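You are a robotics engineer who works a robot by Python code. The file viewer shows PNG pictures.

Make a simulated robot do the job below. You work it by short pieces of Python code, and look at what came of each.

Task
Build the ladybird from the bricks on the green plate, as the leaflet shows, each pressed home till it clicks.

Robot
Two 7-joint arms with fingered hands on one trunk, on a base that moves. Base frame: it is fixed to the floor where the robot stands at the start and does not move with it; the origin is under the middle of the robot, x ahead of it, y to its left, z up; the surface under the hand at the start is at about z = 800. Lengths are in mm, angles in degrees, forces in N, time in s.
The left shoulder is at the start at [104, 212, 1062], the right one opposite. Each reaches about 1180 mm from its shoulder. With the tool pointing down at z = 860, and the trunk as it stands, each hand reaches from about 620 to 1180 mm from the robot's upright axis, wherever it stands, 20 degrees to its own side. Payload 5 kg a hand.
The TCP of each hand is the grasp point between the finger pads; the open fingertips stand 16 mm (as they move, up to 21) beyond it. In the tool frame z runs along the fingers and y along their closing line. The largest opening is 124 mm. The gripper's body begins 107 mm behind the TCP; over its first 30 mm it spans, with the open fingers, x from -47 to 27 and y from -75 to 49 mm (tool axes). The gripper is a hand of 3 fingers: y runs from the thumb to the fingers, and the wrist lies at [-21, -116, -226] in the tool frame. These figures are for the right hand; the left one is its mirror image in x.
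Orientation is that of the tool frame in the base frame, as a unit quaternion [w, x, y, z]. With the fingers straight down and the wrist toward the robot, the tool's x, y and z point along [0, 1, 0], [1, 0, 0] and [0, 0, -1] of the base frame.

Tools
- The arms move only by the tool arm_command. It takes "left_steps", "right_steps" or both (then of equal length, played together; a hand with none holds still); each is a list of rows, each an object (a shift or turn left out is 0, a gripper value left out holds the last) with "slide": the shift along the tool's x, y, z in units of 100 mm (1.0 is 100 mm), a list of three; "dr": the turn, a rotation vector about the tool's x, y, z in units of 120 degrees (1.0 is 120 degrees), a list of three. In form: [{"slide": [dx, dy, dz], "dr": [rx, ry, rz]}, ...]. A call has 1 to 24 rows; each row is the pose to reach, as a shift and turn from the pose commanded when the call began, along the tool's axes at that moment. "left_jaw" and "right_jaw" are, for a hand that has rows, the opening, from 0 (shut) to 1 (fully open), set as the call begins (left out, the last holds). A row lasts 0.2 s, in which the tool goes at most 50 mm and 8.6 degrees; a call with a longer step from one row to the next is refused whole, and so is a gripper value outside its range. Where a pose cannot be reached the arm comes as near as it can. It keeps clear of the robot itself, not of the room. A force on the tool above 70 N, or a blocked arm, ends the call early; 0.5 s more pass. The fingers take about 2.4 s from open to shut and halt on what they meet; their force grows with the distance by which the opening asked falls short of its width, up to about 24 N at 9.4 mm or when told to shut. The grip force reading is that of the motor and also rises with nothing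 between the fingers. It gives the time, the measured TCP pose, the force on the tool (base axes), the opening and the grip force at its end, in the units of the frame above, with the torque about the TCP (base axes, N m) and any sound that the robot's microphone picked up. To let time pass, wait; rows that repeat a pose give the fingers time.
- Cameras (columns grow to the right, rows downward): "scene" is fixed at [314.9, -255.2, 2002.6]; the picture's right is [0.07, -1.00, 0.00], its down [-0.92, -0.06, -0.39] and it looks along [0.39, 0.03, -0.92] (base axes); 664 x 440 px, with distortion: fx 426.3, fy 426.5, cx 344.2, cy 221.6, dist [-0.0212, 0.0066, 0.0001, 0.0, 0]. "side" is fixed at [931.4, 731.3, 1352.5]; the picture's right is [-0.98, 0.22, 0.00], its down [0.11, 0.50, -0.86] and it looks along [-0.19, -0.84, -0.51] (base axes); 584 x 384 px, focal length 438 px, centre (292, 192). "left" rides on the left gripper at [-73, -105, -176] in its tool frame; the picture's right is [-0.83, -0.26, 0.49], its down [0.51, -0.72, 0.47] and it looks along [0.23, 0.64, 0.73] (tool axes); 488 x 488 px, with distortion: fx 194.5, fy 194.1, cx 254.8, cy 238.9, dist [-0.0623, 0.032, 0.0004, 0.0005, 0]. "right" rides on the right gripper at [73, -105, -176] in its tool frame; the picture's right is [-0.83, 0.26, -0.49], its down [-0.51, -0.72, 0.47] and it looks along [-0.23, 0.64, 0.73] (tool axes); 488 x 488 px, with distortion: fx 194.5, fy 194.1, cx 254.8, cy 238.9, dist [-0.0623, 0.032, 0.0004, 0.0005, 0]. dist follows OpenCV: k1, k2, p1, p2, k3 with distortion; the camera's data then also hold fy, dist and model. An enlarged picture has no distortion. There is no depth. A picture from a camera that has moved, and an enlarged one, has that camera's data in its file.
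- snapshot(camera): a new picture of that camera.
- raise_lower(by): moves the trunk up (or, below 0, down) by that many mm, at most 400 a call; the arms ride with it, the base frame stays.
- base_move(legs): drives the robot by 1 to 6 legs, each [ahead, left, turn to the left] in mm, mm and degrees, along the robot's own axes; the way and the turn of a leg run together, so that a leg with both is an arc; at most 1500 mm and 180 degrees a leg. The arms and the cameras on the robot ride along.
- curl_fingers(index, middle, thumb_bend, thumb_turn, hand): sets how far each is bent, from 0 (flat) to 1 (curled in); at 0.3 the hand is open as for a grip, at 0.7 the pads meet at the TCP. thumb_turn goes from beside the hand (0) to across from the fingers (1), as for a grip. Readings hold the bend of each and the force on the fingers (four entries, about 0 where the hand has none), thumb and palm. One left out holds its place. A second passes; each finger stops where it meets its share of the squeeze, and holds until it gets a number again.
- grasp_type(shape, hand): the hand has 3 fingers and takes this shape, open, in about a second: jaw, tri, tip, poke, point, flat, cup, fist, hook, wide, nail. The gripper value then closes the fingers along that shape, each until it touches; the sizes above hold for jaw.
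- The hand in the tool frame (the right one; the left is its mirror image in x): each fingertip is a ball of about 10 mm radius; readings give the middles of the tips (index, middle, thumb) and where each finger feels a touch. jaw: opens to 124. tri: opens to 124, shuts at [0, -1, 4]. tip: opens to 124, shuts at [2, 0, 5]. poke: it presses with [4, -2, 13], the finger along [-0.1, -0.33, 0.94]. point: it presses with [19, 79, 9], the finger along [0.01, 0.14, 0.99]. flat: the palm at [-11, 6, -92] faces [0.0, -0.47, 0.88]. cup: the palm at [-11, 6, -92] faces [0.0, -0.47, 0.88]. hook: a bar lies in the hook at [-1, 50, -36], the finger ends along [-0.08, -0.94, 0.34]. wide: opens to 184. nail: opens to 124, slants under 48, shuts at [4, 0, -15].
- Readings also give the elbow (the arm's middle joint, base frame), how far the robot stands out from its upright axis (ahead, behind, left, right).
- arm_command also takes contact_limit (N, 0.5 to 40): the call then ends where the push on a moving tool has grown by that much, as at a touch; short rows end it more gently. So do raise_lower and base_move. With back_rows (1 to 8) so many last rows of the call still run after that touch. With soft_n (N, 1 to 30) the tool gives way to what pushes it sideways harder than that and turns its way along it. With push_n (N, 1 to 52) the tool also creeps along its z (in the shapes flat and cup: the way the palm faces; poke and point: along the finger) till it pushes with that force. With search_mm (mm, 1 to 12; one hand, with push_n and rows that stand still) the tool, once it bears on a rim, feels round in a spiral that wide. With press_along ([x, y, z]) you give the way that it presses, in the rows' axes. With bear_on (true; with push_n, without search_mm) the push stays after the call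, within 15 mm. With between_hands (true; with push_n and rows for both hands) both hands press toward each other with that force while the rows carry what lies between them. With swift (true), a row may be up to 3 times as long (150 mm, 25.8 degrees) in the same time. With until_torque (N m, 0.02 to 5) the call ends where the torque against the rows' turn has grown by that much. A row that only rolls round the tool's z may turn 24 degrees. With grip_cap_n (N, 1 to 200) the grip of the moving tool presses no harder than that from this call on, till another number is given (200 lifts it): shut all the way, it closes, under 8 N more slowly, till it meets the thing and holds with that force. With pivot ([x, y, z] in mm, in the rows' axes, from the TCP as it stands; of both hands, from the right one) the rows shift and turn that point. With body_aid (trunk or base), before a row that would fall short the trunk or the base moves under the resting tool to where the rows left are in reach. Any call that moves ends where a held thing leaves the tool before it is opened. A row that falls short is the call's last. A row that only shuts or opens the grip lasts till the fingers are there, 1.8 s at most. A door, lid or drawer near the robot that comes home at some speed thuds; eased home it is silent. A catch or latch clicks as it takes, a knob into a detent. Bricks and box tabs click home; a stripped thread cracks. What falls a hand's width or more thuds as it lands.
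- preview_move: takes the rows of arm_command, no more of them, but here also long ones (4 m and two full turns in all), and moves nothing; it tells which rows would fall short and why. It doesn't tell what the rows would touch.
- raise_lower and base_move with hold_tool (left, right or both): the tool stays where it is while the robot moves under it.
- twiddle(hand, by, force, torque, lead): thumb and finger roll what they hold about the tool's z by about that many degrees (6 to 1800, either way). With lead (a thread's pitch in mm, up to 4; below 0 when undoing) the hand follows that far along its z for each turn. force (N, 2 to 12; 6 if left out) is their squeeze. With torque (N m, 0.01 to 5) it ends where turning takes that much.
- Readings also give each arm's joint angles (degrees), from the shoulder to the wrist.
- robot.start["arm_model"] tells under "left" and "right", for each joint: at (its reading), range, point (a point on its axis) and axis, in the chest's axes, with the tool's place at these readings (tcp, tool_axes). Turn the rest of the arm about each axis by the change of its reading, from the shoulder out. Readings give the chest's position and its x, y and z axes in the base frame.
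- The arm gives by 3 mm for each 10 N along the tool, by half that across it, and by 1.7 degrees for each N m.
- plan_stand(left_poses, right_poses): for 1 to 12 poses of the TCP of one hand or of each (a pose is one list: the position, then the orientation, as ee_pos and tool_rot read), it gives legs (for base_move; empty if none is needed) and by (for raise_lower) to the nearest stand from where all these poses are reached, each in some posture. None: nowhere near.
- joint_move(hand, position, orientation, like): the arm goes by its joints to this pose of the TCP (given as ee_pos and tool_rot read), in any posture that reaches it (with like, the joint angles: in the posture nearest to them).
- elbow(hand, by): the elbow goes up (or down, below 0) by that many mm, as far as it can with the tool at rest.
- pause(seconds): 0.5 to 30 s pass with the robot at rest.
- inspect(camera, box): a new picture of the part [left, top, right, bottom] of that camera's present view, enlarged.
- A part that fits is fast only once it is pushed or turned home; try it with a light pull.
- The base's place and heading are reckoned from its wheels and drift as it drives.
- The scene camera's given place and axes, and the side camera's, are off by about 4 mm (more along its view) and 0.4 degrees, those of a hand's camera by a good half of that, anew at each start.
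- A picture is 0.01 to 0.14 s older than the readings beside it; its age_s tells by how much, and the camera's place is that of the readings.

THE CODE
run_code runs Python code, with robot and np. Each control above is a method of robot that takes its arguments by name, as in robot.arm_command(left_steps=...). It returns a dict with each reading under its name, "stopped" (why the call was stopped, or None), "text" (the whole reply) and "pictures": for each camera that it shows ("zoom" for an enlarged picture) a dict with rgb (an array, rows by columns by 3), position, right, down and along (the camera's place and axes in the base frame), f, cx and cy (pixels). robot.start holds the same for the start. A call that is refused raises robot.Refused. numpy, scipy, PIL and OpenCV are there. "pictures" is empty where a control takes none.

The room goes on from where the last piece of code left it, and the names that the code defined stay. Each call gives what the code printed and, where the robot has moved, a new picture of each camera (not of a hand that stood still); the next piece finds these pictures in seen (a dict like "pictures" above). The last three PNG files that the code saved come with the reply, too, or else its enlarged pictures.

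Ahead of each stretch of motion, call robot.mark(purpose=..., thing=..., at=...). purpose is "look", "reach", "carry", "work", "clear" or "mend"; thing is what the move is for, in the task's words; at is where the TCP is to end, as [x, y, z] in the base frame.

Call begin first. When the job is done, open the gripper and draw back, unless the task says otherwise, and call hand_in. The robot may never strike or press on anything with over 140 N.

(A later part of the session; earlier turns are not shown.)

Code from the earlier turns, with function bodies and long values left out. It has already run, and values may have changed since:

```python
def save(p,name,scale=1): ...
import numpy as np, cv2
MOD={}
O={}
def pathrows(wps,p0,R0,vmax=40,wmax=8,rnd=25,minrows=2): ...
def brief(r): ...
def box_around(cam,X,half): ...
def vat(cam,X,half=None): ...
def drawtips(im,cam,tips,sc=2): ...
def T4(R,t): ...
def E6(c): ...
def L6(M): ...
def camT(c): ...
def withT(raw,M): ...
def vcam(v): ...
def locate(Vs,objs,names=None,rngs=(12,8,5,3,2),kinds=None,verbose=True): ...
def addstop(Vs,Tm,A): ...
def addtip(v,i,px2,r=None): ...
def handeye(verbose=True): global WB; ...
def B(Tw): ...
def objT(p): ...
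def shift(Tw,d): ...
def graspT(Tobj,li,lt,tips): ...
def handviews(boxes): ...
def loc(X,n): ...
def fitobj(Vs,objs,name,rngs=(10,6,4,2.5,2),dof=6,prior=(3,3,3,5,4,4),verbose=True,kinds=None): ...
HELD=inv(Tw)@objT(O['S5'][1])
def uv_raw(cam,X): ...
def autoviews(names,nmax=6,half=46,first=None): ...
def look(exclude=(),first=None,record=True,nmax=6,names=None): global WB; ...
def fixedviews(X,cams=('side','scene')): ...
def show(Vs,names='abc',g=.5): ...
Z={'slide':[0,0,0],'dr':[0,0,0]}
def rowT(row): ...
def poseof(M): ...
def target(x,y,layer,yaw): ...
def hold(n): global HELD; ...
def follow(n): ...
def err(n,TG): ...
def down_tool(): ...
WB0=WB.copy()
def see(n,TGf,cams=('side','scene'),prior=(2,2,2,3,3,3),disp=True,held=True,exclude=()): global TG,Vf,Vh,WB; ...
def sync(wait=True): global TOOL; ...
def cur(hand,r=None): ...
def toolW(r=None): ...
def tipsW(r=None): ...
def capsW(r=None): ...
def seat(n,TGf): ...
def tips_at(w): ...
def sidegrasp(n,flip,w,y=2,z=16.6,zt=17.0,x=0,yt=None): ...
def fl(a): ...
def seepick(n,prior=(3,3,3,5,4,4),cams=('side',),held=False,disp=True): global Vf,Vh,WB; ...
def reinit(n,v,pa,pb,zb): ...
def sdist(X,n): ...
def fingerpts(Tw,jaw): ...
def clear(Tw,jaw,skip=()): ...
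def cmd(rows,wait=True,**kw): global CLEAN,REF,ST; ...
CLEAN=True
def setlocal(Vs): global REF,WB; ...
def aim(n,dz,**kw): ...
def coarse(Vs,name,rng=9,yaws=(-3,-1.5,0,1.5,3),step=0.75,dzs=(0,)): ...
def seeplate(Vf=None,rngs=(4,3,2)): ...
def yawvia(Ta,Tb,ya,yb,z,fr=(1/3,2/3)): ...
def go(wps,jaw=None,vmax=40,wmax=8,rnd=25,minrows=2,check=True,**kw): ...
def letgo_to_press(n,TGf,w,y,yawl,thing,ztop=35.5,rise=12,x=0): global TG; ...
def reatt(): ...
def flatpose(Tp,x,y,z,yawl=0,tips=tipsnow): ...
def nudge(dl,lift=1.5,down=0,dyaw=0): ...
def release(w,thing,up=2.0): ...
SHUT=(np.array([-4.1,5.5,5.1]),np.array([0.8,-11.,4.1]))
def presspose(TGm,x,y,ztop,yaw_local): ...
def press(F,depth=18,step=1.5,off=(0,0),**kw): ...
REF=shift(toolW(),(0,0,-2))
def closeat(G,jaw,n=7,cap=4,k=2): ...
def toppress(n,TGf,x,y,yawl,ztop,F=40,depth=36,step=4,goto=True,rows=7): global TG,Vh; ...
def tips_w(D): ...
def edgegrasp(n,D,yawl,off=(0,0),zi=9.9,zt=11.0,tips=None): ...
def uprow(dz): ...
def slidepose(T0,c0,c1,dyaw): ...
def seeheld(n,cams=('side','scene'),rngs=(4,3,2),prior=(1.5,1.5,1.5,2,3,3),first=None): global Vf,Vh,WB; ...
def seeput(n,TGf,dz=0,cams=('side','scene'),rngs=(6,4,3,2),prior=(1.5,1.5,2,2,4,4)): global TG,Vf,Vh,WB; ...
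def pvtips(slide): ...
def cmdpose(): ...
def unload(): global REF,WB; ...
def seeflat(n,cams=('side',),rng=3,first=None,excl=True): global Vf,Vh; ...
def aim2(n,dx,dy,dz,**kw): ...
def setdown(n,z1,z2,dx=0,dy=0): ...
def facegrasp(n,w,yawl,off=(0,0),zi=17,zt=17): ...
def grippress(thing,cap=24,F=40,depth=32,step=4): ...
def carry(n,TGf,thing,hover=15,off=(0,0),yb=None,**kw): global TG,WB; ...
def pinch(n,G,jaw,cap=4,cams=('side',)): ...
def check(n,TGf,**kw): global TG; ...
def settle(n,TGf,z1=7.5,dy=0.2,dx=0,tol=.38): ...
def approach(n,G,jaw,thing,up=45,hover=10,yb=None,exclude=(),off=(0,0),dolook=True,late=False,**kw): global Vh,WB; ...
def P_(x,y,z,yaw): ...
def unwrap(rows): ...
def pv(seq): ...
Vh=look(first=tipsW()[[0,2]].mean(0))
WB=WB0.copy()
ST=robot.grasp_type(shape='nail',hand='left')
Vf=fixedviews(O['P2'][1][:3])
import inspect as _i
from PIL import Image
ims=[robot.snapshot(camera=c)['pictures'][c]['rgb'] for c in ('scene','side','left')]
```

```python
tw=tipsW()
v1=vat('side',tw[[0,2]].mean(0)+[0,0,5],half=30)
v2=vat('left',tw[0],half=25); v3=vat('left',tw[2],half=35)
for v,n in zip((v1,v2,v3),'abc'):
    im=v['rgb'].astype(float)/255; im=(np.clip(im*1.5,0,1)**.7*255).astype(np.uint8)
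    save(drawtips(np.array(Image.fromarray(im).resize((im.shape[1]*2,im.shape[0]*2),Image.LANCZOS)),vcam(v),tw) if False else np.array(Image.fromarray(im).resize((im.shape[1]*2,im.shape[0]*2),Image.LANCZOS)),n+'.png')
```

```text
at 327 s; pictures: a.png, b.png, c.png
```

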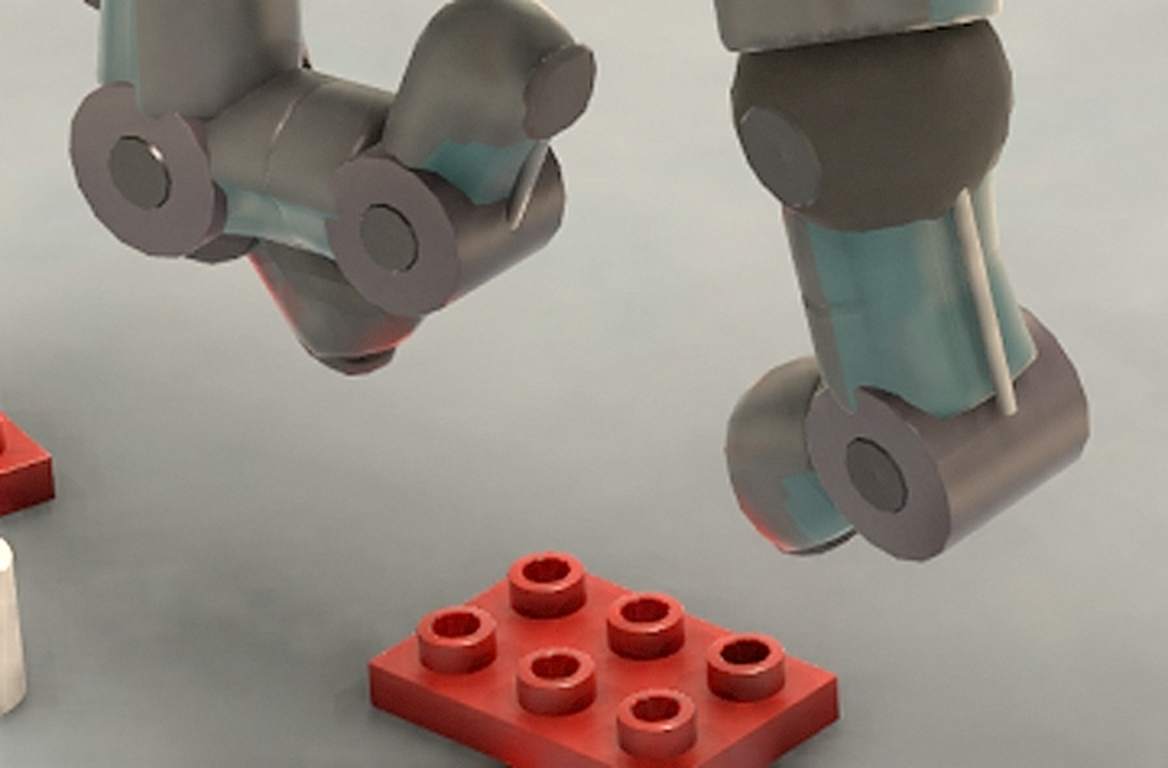

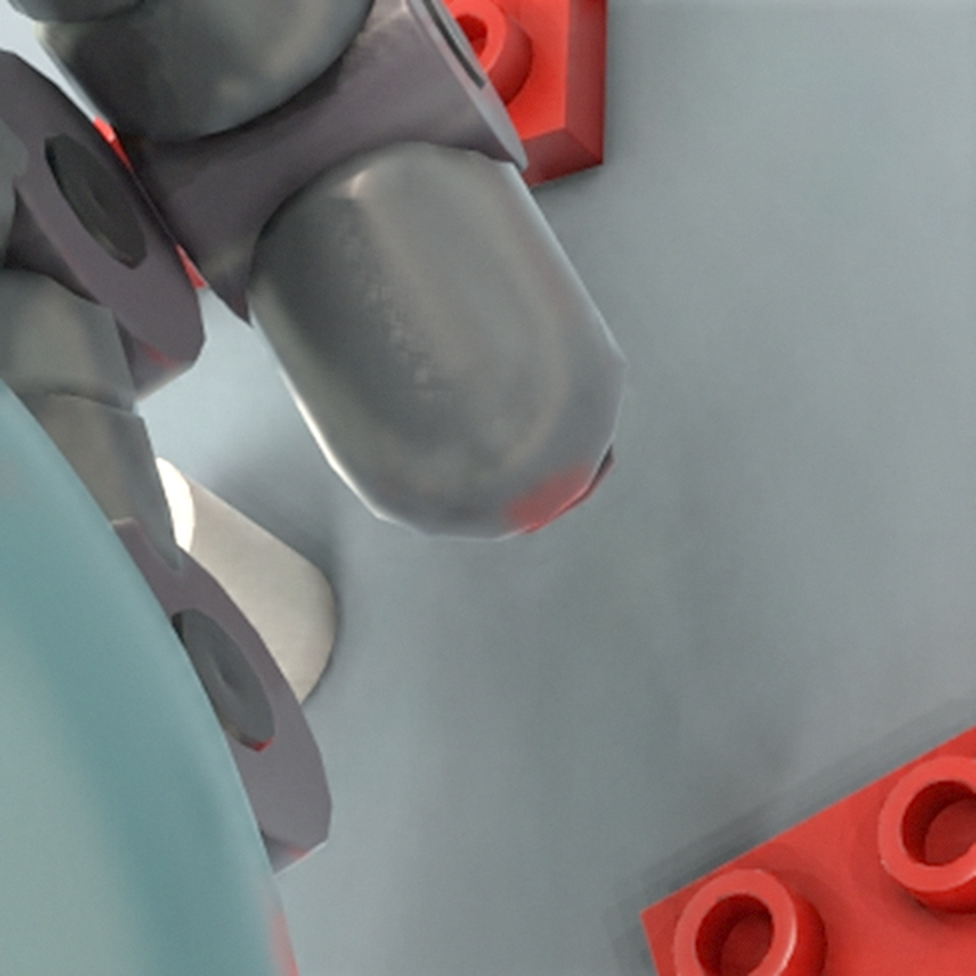

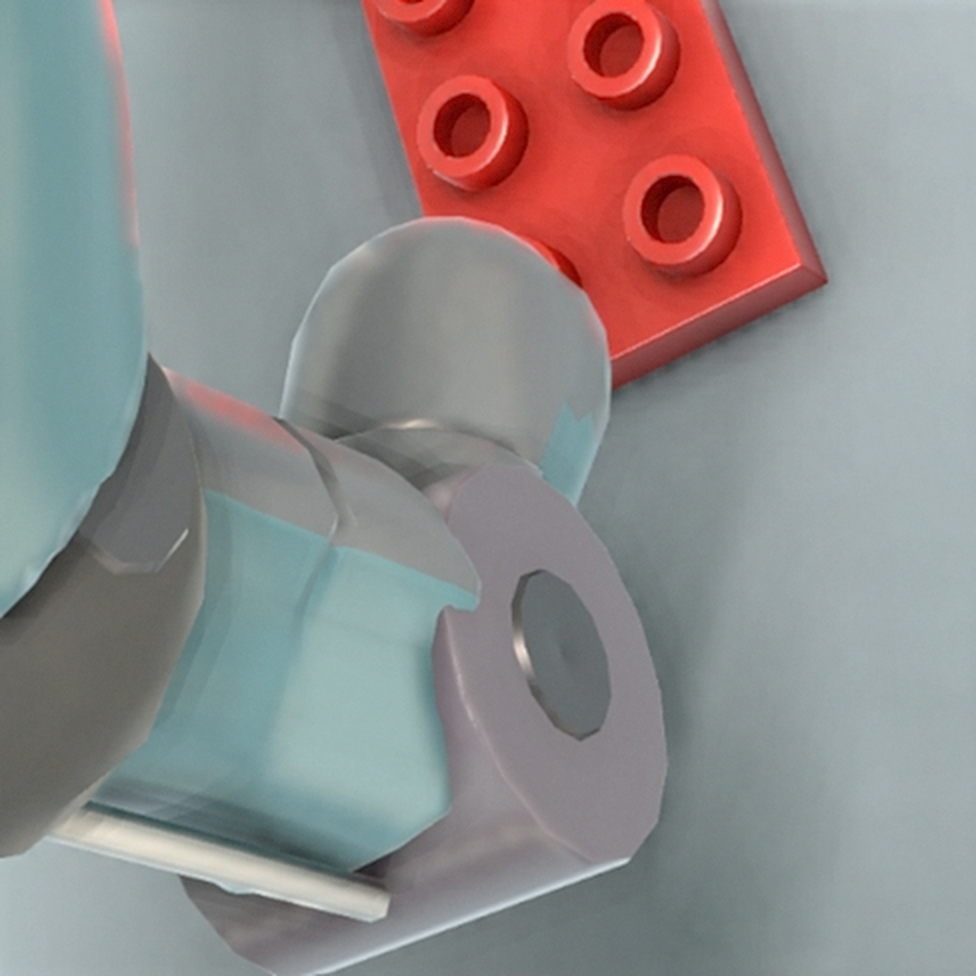

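```python
G=shift(toolW(),(0,0,-32.0))
robot.mark(purpose='reach',thing='red 2x3 plate',at=fl(B(shift(G,(0,0,-5)))[0]))
go([B(G)],vmax=12,check=False)
print(loc(tipsW(),'P2').round(1))
cmd([Z]*3,push_n=3)
seeflat('P2')
show([Vh[0]]+Vf)
```

```text
t 328.1 pos [857.6, -150.9, 812.8] yaw -49.3 F [0.5, 0.4, 0.3] w 53.4 gf 0.1 ff [0.0, 0.0, 0.0, 0.1, 0.0, 0.0] tips [[-1.0, 36.0, -10.2], [-2.3, -36.8, -11.6]] elb [562.3, 289.6, 1201.0] | turn: [170.0, -180.0]
[[ 36.5  -2.7  15.2]
 [ -3.4  10.4  62.3]
 [-36.3  -3.7  16.7]]
t 329.1 pos [857.6, -150.7, 809.1] yaw -49.3 F [-0.1, -0.1, -0.8] w 53.4 gf 0.1 ff [0.0, 0.1, 0.1, 0.0, 0.0, 0.0] tips [[-1.0, 36.0, -10.2], [-2.3, -36.8, -11.6]] elb [565.4, 289.2, 1194.4] | left_mean force: [-0.12, -0.2, -0.05] / turn: [170.0, -180.0]
locate n 442 med 0.29 inl 0.86 [ 0.02  0.09 -0.03 -0.42  0.9  -0.36]
fit P2 [ 855.07 -146.89  807.62  -49.05    0.      0.  ] n [169, 171] med 0.25 inl 0.96 sd [0.03 0.03 0.1 ]
tips [[36.4, 0.2, 10.9], [-36.4, -0.9, 12.4]]
at 329 s; pictures: scene, left, side, a.png, b.png
```

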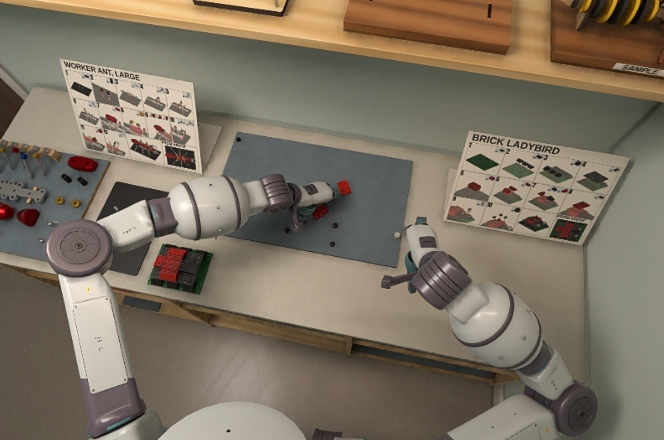

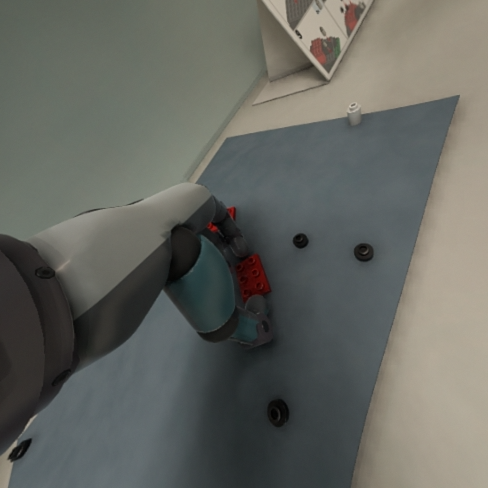

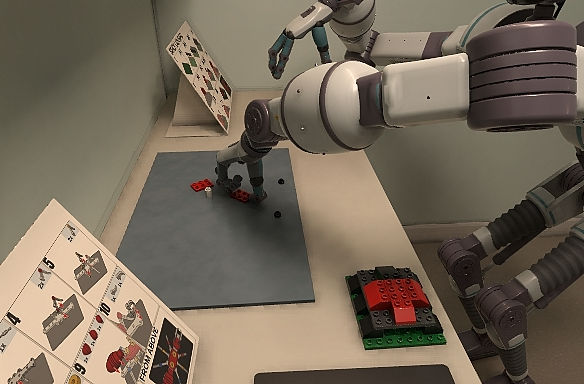

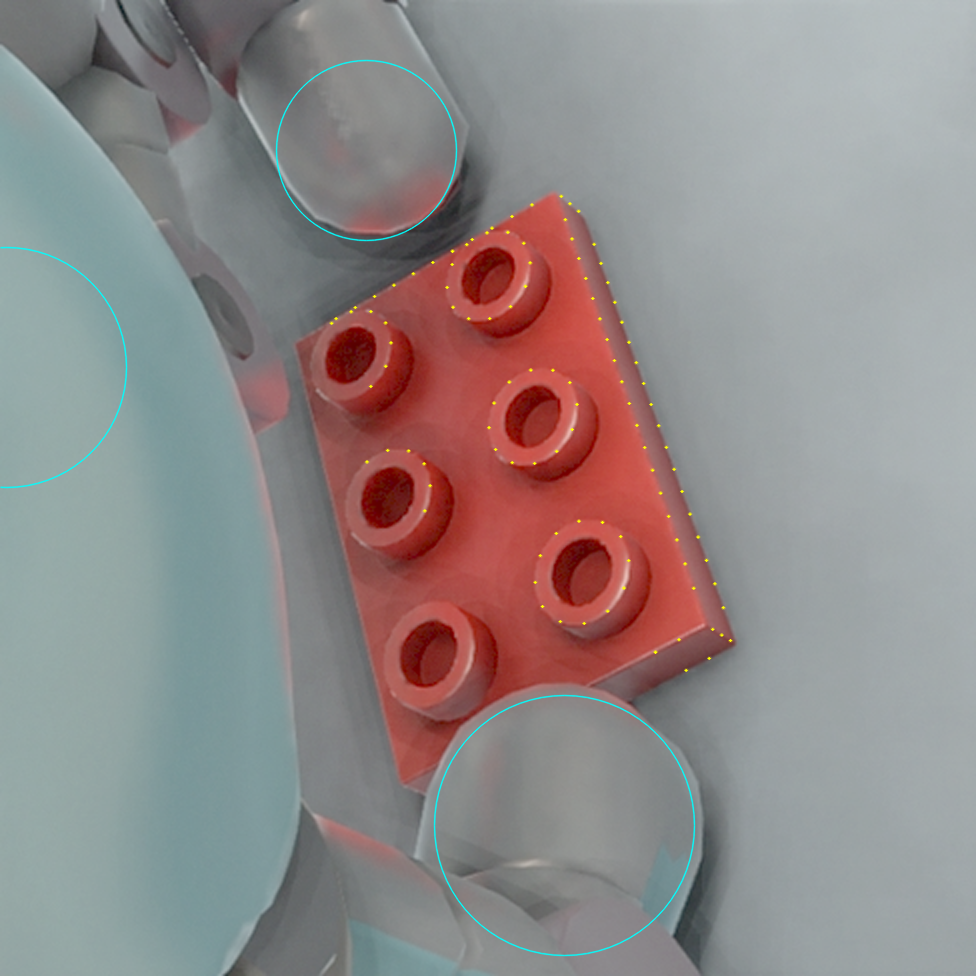

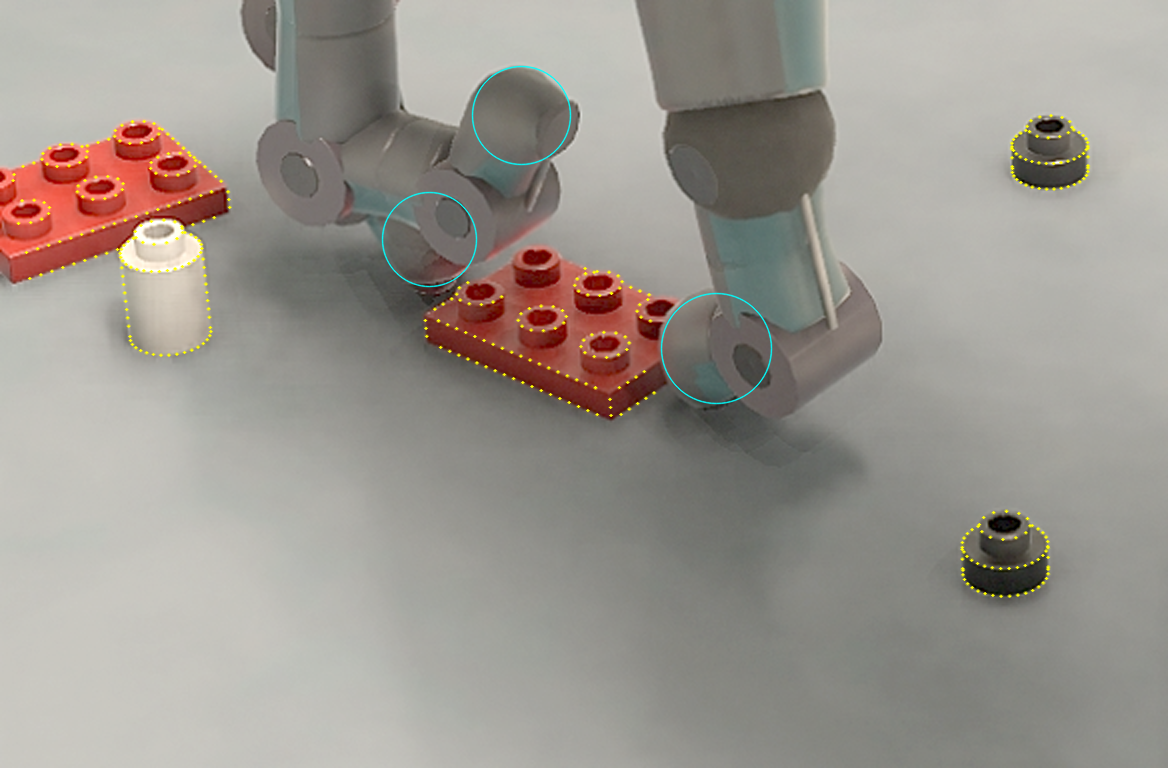

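```python
cmd([Z]*5,push_n=4)
print(loc(tipsW(),'P2').round(1))
print(ST['text'])
```

```text
t 330.2 pos [858.2, -151.4, 808.3] yaw -49.0 F [0.2, 0.5, 4.2] w 52.8 gf 0.0 ff [3.3, 0.1, 0.1, 0.0, 0.4, 0.0] tips [[-1.0, 36.0, -10.2], [-2.3, -36.8, -11.6]] elb [565.8, 288.6, 1197.3] | left_mean force: [0.21, 0.24, 2.86] / left_touch: [[-7.1, 33.7, -0.5], -, [3.4, -31.4, 0.9]] / turn: [170.0, -170.0]
[[ 36.2   0.4  10.1]
 [ -3.9  13.4  57.1]
 [-36.6  -0.8  11.3]]
t: 330.2
left_ee_pos: [858.2, -151.4, 808.3]
left_tool_rot: [0.0, 0.937, 0.35, 0.0]
left_contact_force: [0.2, 0.5, 4.2]
left_mean force: [0.21, 0.24, 2.86]
left_moment: [-0.09, -0.05, 0.03]
left_grip_width: 52.8
left_grasp_force: 0.0
left_shape: nail
left_bend: [0.6, 0.93, 0.43, 1.0]
left_finger forces: [3.3, 0.1, 0.1, 0.0, 0.4, 0.0]
left_fingertips: [[-1.0, 36.0, -10.2], [11.8, -4.0, -57.3], [-2.3, -36.8, -11.6]]
left_touch: [[-7.1, 33.7, -0.5], -, [3.4, -31.4, 0.9]]
left_joint angles: [145.1, 25.7, -121.0, 93.7, 93.4, -31.2, 20.1]
left_elbow: [565.8, 288.6, 1197.3]
right_ee_pos: [647.6, -405.4, 1020.1]
right_tool_rot: [0.0, 0.708, 0.706, 0.0]
right_contact_force: [-0.2, -0.3, -0.4]
right_mean force: [0.1, 0.03, -0.31]
right_moment: [0.02, 0.03, -0.02]
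right_grip_width: 123.7
right_grasp_force: 0.1
right_shape: jaw
right_bend: [0.3, 0.3, 0.3, 0.97]
right_finger forces: [0.0, 0.0, 0.0, 0.0, 0.1, 0.1]
right_fingertips: [[8.6, 70.7, 3.7], [-16.0, 71.8, 5.2], [-0.1, -71.8, 1.6]]
right_joint angles: [96.8, 63.9, -27.6, 131.1, -109.8, 103.8, -130.0]
right_elbow: [346.1, -736.8, 988.2]
left joints allow a turn about the tool's z of: [170.0, -170.0]
trunk travel left (down, up): [-263.0, 300.0]
robot x, y, heading: [35.5, -100.1, -0.2]
stands out: [883.0, 299.0, 484.0, 729.0]
chest position: [119.4, -100.7, 1086.2]
chest axes: [[0.8011, -0.001, -0.5986], [0.0012, 1.0, -0.0001], [0.5986, -0.0007, 0.8011]]
at 330 s; pictures: scene, side
```

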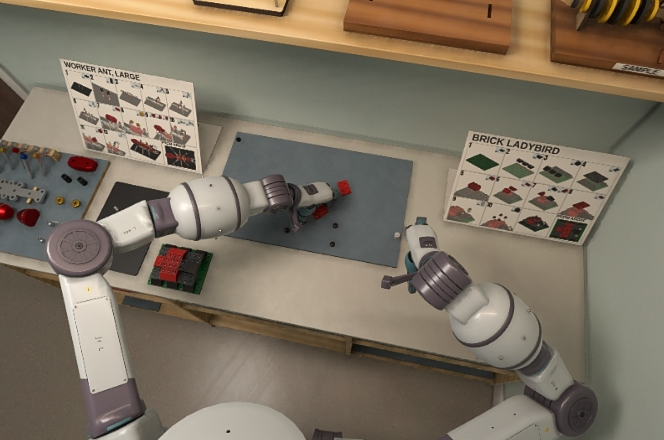

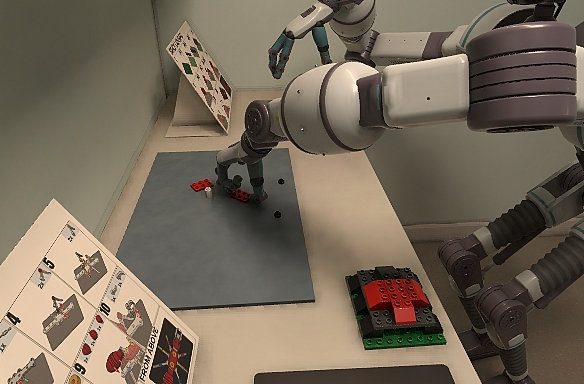

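```python
cmd([Z]*2,left_jaw=0,grip_cap_n=5,push_n=3)
print(ST['left_bend'],ST['left_moment'])
Vh=look(exclude=['P2'],first=O['P2'][1][:3]+[0,0,4]); Vf=fixedviews(O['P2'][1][:3],('side',))
fitobj([Vh[0]]+Vf,O,'P2',rngs=(6,4,3,2),prior=(2,2,2,4,4,4))
print(loc(tipsW(),'P2').round(1), tipsW().round(1))
show([Vh[0]]+Vf)
```

```text
t 331.1 pos [857.8, -152.1, 806.9] yaw -49.3 F [0.4, -0.4, -0.3] w 38.9 gf 4.8 ff [1.6, 0.0, 0.0, 0.0, 1.6, 0.0] tips [[-4.0, 29.6, -13.8], [-3.5, -33.5, -15.9]] elb [565.8, 289.0, 1194.5] | left_mean force: [0.02, -0.11, 0.2] / left_touch: [[-0.5, 22.1, -7.0], -, [2.6, -24.9, -5.2]] / turn: [170.0, -170.0]
[0.69, 0.93, 0.48, 1.0] [0.0, 0.0, 0.02]
locate n 376 med 0.27 inl 0.88 [-0.04  0.03  0.01 -1.21 -1.27  0.51]
fit P2 [ 854.7  -146.53  807.65  -50.12    0.48   -0.05] n [144, 155] med 0.24 inl 0.94 sd [0.06 0.04 0.05 0.1  0.2  0.2 ]
[[ 30.6  -2.3  12.3]
 [ -3.5  13.3  55.5]
 [-32.5  -2.7  14. ]] [[ 872.6 -171.6  819.7]
 [ 862.6 -135.8  863.2]
 [ 831.8 -123.5  821.9]]
at 331 s; pictures: scene, left, side, a.png, b.png
```

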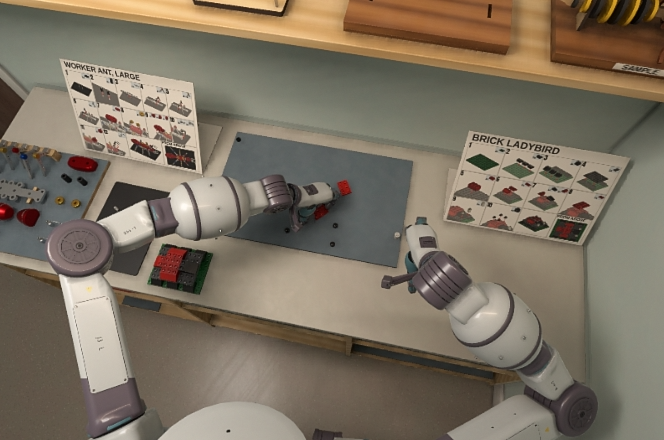

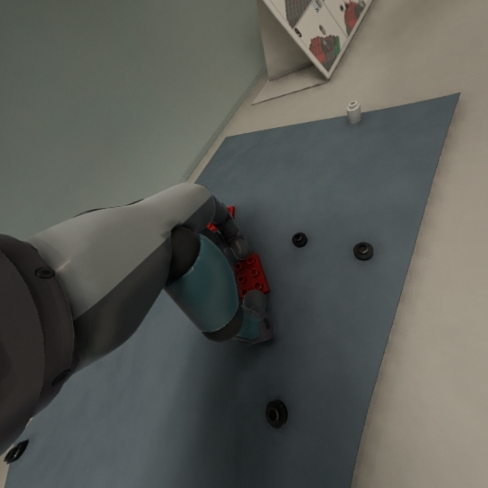

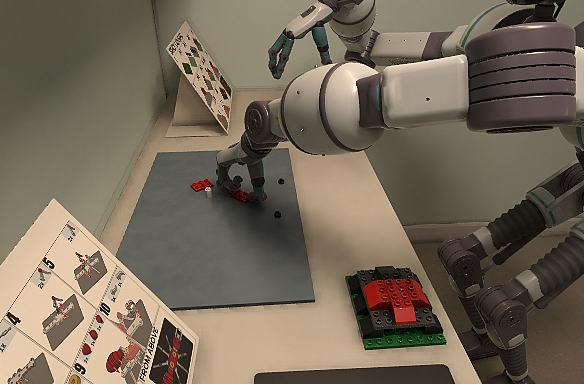

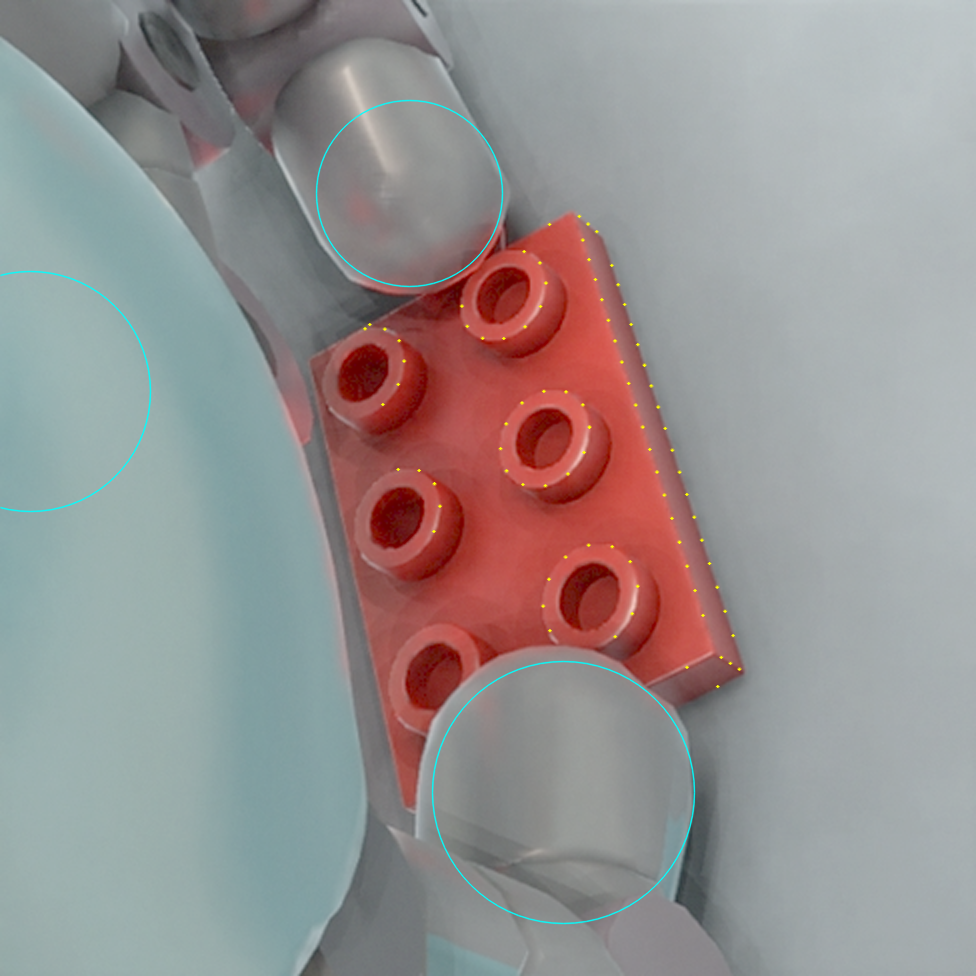

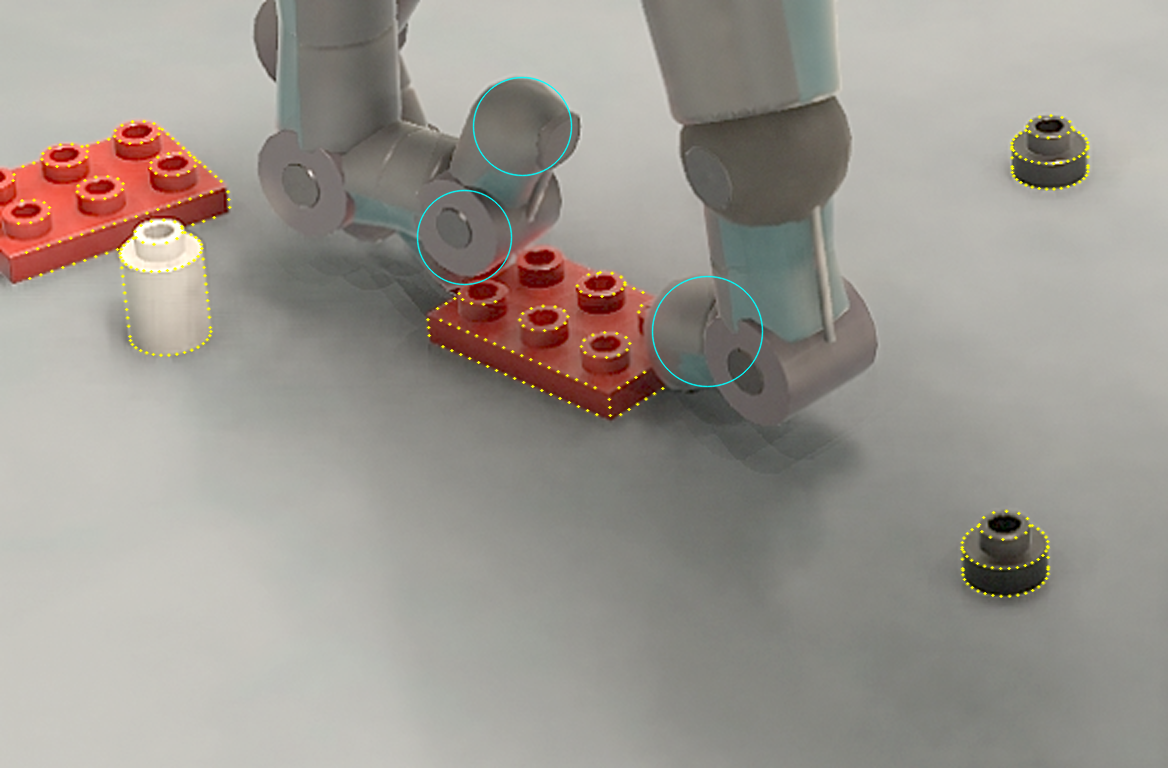

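```python
hold('P2'); TGf=(-8,16,3,0)
TG=target(*TGf)
robot.mark(purpose='carry',thing='red 2x3 plate',at=fl(TG[:3,3]+[0,0,2]))
cmd([uprow(4),uprow(12),uprow(20),uprow(26)])
seeheld('P2',cams=('side',),rngs=(6,4,3,2),prior=(2,2,2,4,5,5))
print(HELD.round(2), poseof(toolW()@HELD))
show([Vh[0]]+Vf)
```

```text
t 332.4 pos [858.5, -151.0, 833.7] yaw -49.3 F [0.5, -0.2, 0.0] w 40.2 gf 4.7 ff [5.4, 0.0, 0.1, 0.0, 5.4, 0.0] tips [[-3.4, 29.8, -14.8], [-3.0, -31.3, -15.4]] elb [559.1, 294.6, 1204.2] | left_touch: [[2.2, 23.9, -6.1], -, [1.9, -24.0, -6.5]] / turn: [170.0, -180.0]
locate n 434 med 0.25 inl 0.90 [-0.11 -0.05  0.1  -0.98  0.13  0.78]
fit P2 [ 855.46 -147.56  834.15  -49.27    2.04   -1.18] n [149, 187] med 0.17 inl 0.95 sd [0.05 0.04 0.05 0.1  0.17 0.17]
tips [[29.2, -2.0, 13.0], [-31.9, -1.7, 12.8]]
[[-0.    1.   -0.04 -0.82]
 [ 1.    0.    0.01  0.48]
 [ 0.01 -0.04 -1.   -2.25]
 [ 0.    0.    0.    1.  ]] [ 855.46 -147.56  834.15  -49.27    2.04   -1.18]
at 332 s; pictures: scene, left, side, a.png, b.png
```

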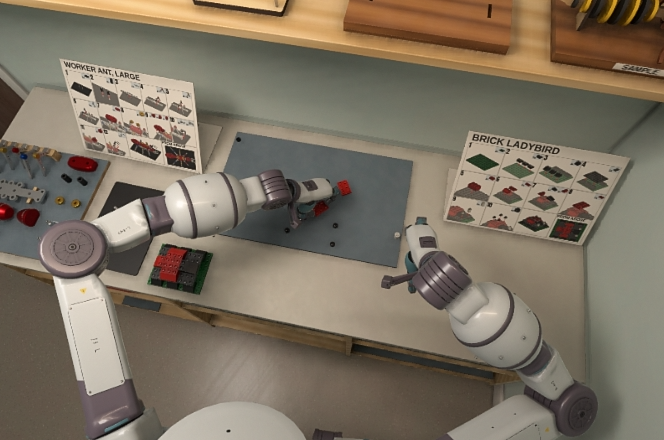

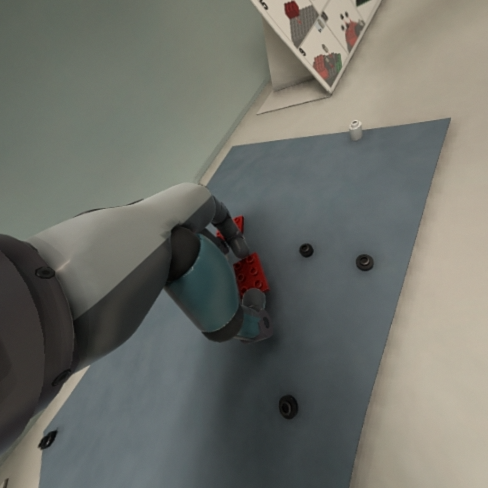

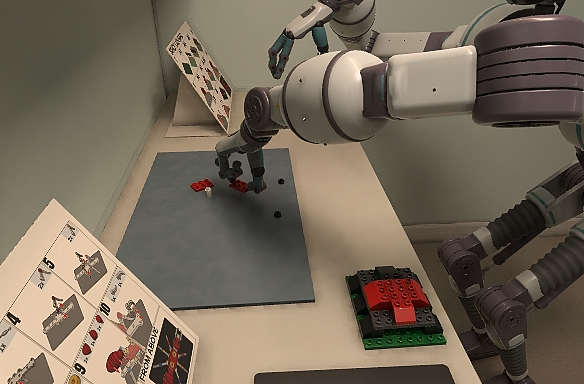

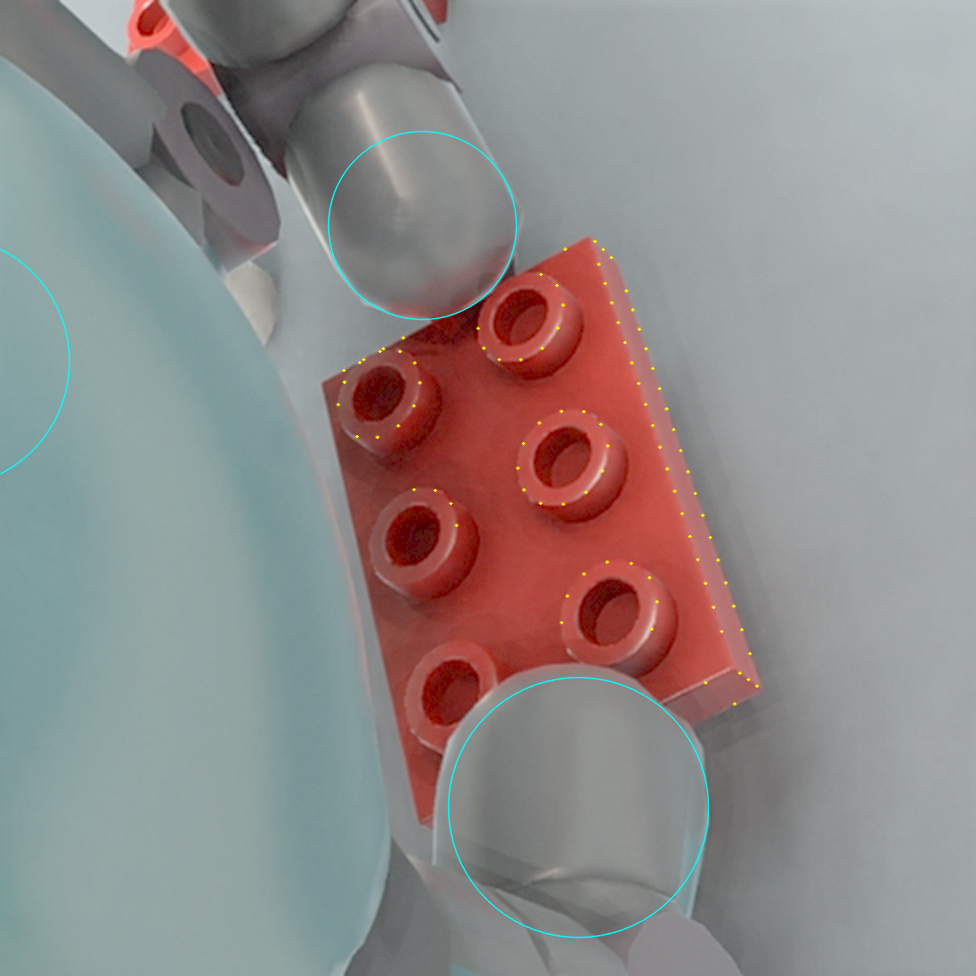

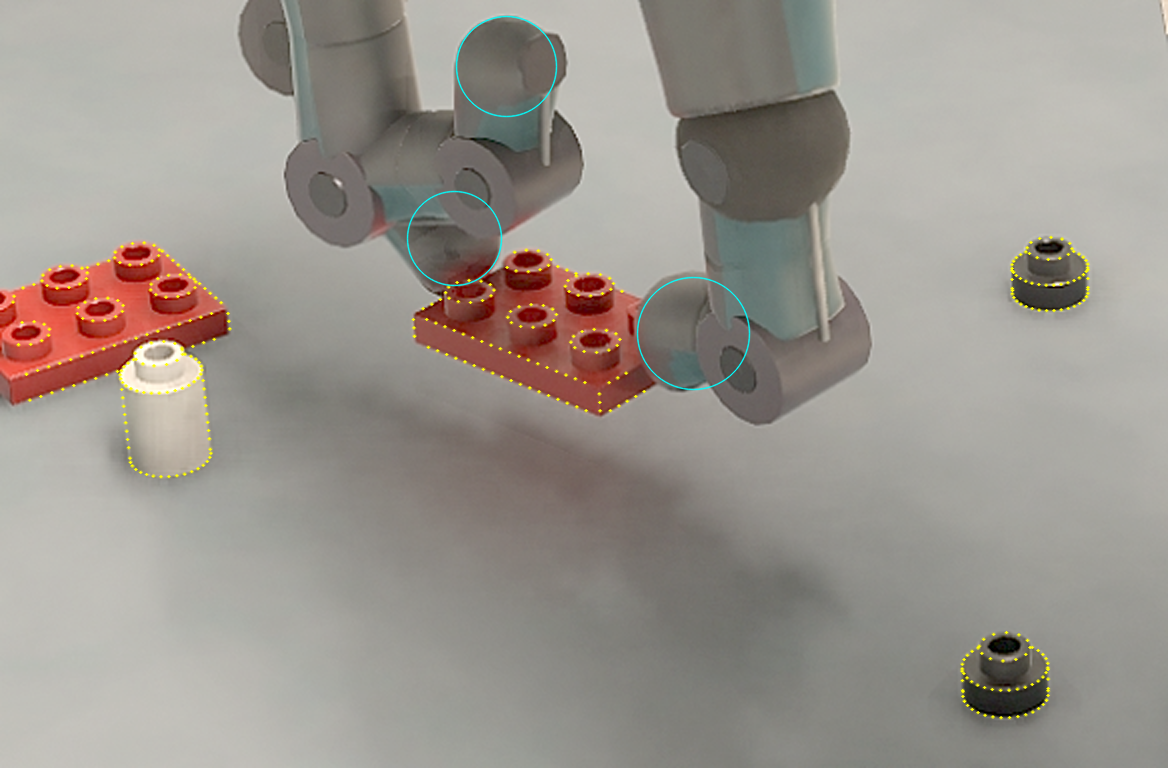

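```python
seeplate()
carry('P2',TGf,'red 2x3 plate',hover=13)
e=check('P2',TGf); print(HELD.round(2))
show([Vh[0]]+Vf)
```

```text
fit green [651.85 249.19 799.77 -97.66   0.     0.  ] n [314, 635] med 0.17 inl 0.90 sd [0.02 0.02 0.02]
cmdpose res 0.3 vs reading [0.8 0.4 0.9] [0.11 0.04 0.19]
t 335.8 pos [671.1, 249.9, 863.7] yaw -97.3 F [-1.0, 0.3, -0.2] w 40.2 gf 4.9 ff [5.3, 0.0, 0.0, 0.0, 5.4, 0.0] tips [[-3.4, 29.8, -14.8], [-3.0, -31.3, -15.4]] elb [314.9, 556.6, 1105.3] | left_touch: [[2.6, 24.4, -6.7], -, [2.2, -24.1, -5.9]] / turn: [120.0, -210.0]
fit green [651.9  249.17 799.77 -97.64   0.     0.  ] n [323, 606] med 0.20 inl 0.91 sd [0.02 0.02 0.02]
locate n 2863 med 0.34 inl 0.78 [-0.01 -0.06  0.04  0.5   0.67  0.13]
fit P2 [668.81 253.5  864.39 -97.44   0.02  -1.71] n [158, 98, 122] med 0.18 inl 0.92 sd [0.04 0.05 0.05 0.08 0.15 0.2 ]
tips [[29.3, -1.8, 13.1], [-31.8, -1.5, 12.7]]
ERR [ 1.46  0.19 13.42  0.2   1.69  0.25]
[[-0.    1.   -0.07 -0.68]
 [ 1.    0.    0.02  0.32]
 [ 0.02 -0.07 -1.   -2.33]
 [ 0.    0.    0.    1.  ]]
at 336 s; pictures: scene, left, side, a.png, b.png, c.png
```

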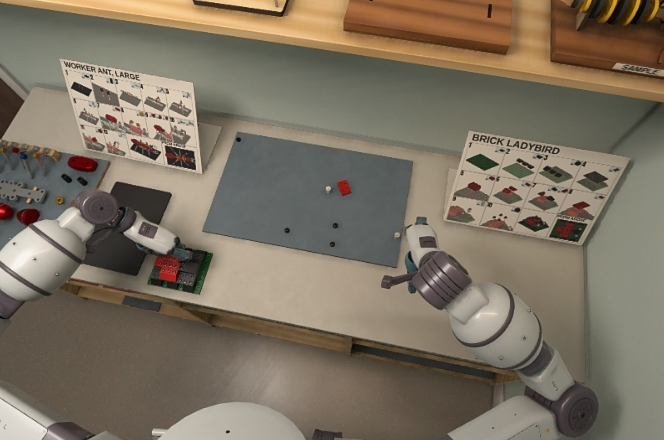

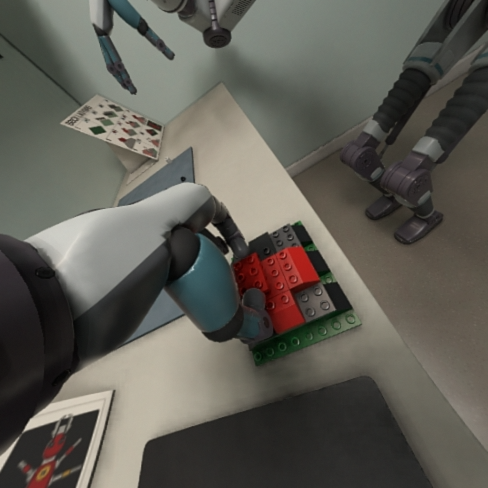

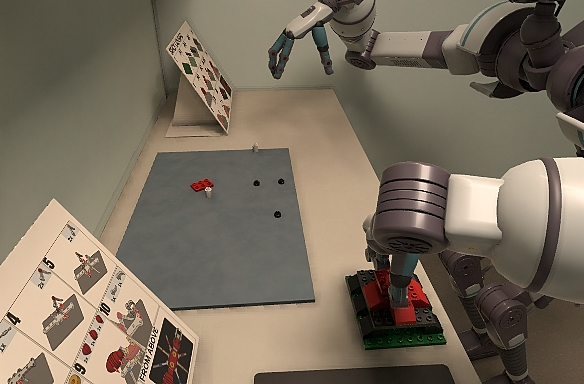

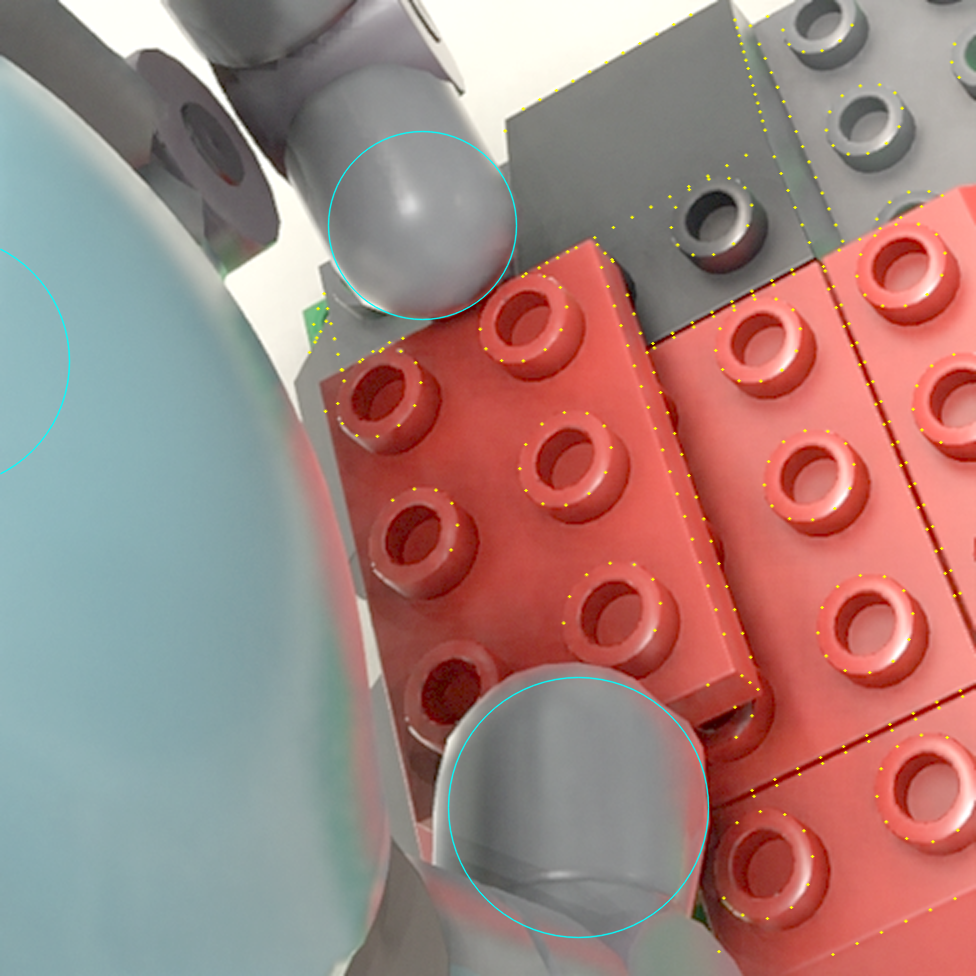

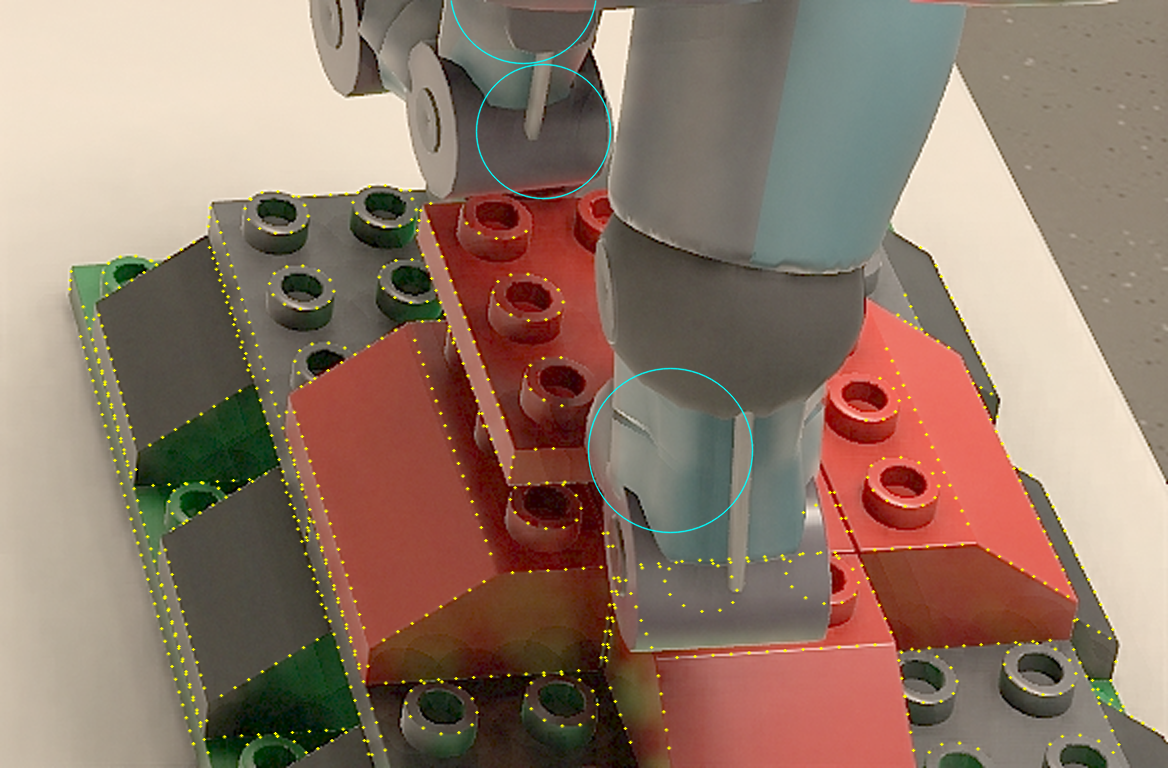

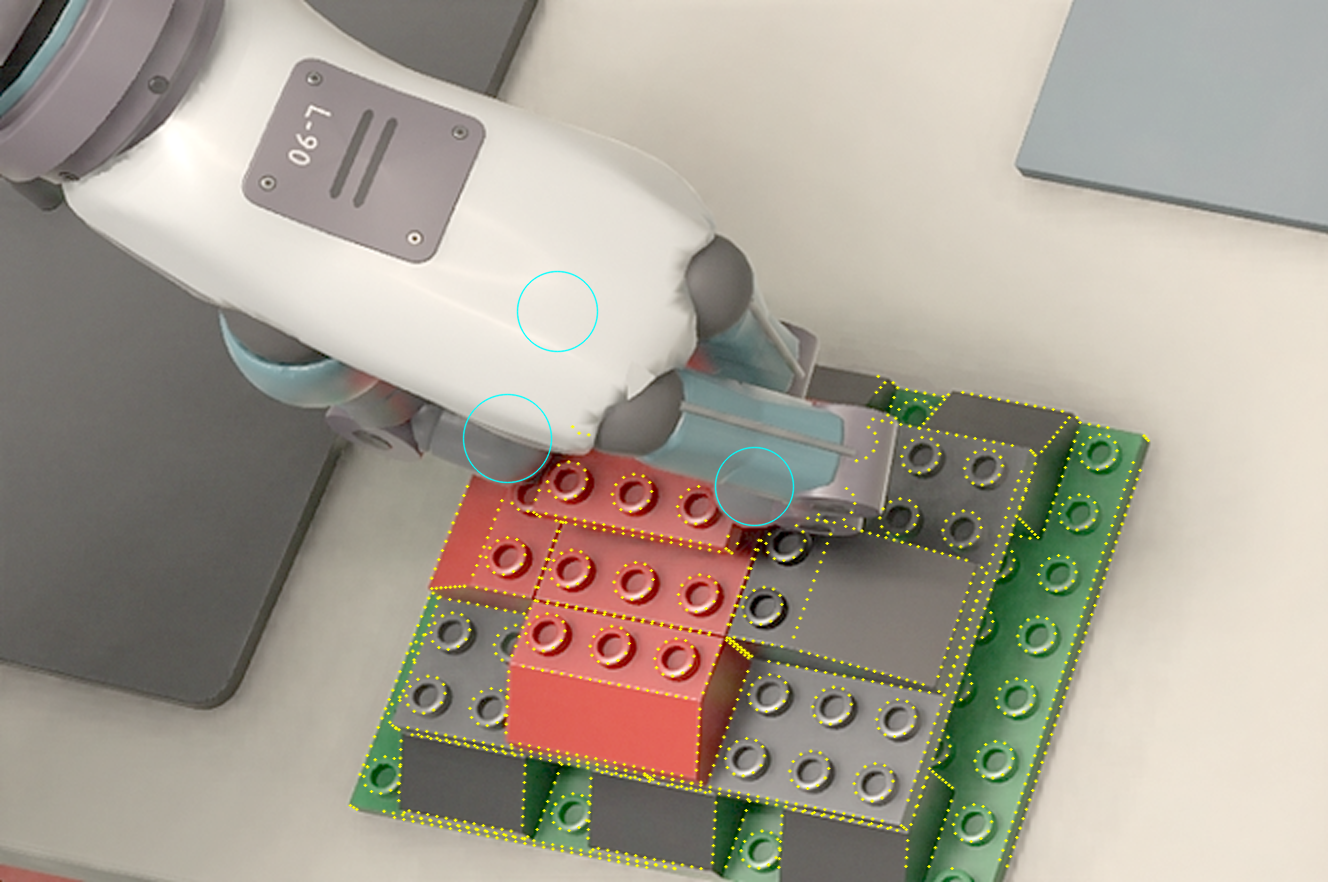

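```python
ok=settle('P2',TGf,z1=7.5,dy=0.1,dx=0)
print(ok)
show([Vh[0]]+Vf)
```

```text
t 336.9 pos [671.9, 252.7, 853.2] yaw -97.8 F [0.9, -1.5, 2.9] w 40.7 gf 4.9 ff [6.6, 0.0, 0.2, 0.0, 5.6, 0.1] tips [[-3.5, 30.3, -14.6], [-3.0, -31.3, -15.4]] elb [320.4, 550.6, 1107.3] | left_touch: [[1.8, 24.4, -5.3], -, [2.4, -23.4, -6.6]] / turn: [120.0, -220.0]
fit green [651.68 248.99 799.77 -97.73   0.     0.  ] n [316, 612] med 0.19 inl 0.92 sd [0.02 0.02 0.02]
locate n 2707 med 0.34 inl 0.80 [-0.02 -0.02 -0.07  0.84  0.84  0.28]
fit P2 [668.59 254.78 854.22 -97.84  -0.1    0.22] n [159, 89, 124] med 0.16 inl 0.93 sd [0.04 0.05 0.05 0.08 0.16 0.21]
tips [[29.5, -2.1, 12.5], [-32.1, -1.6, 12.2]]
ERR [-0.01 -0.02  3.25 -0.11 -0.21 -0.13]
True
at 337 s; pictures: scene, left, side, a.png, b.png, c.png
```

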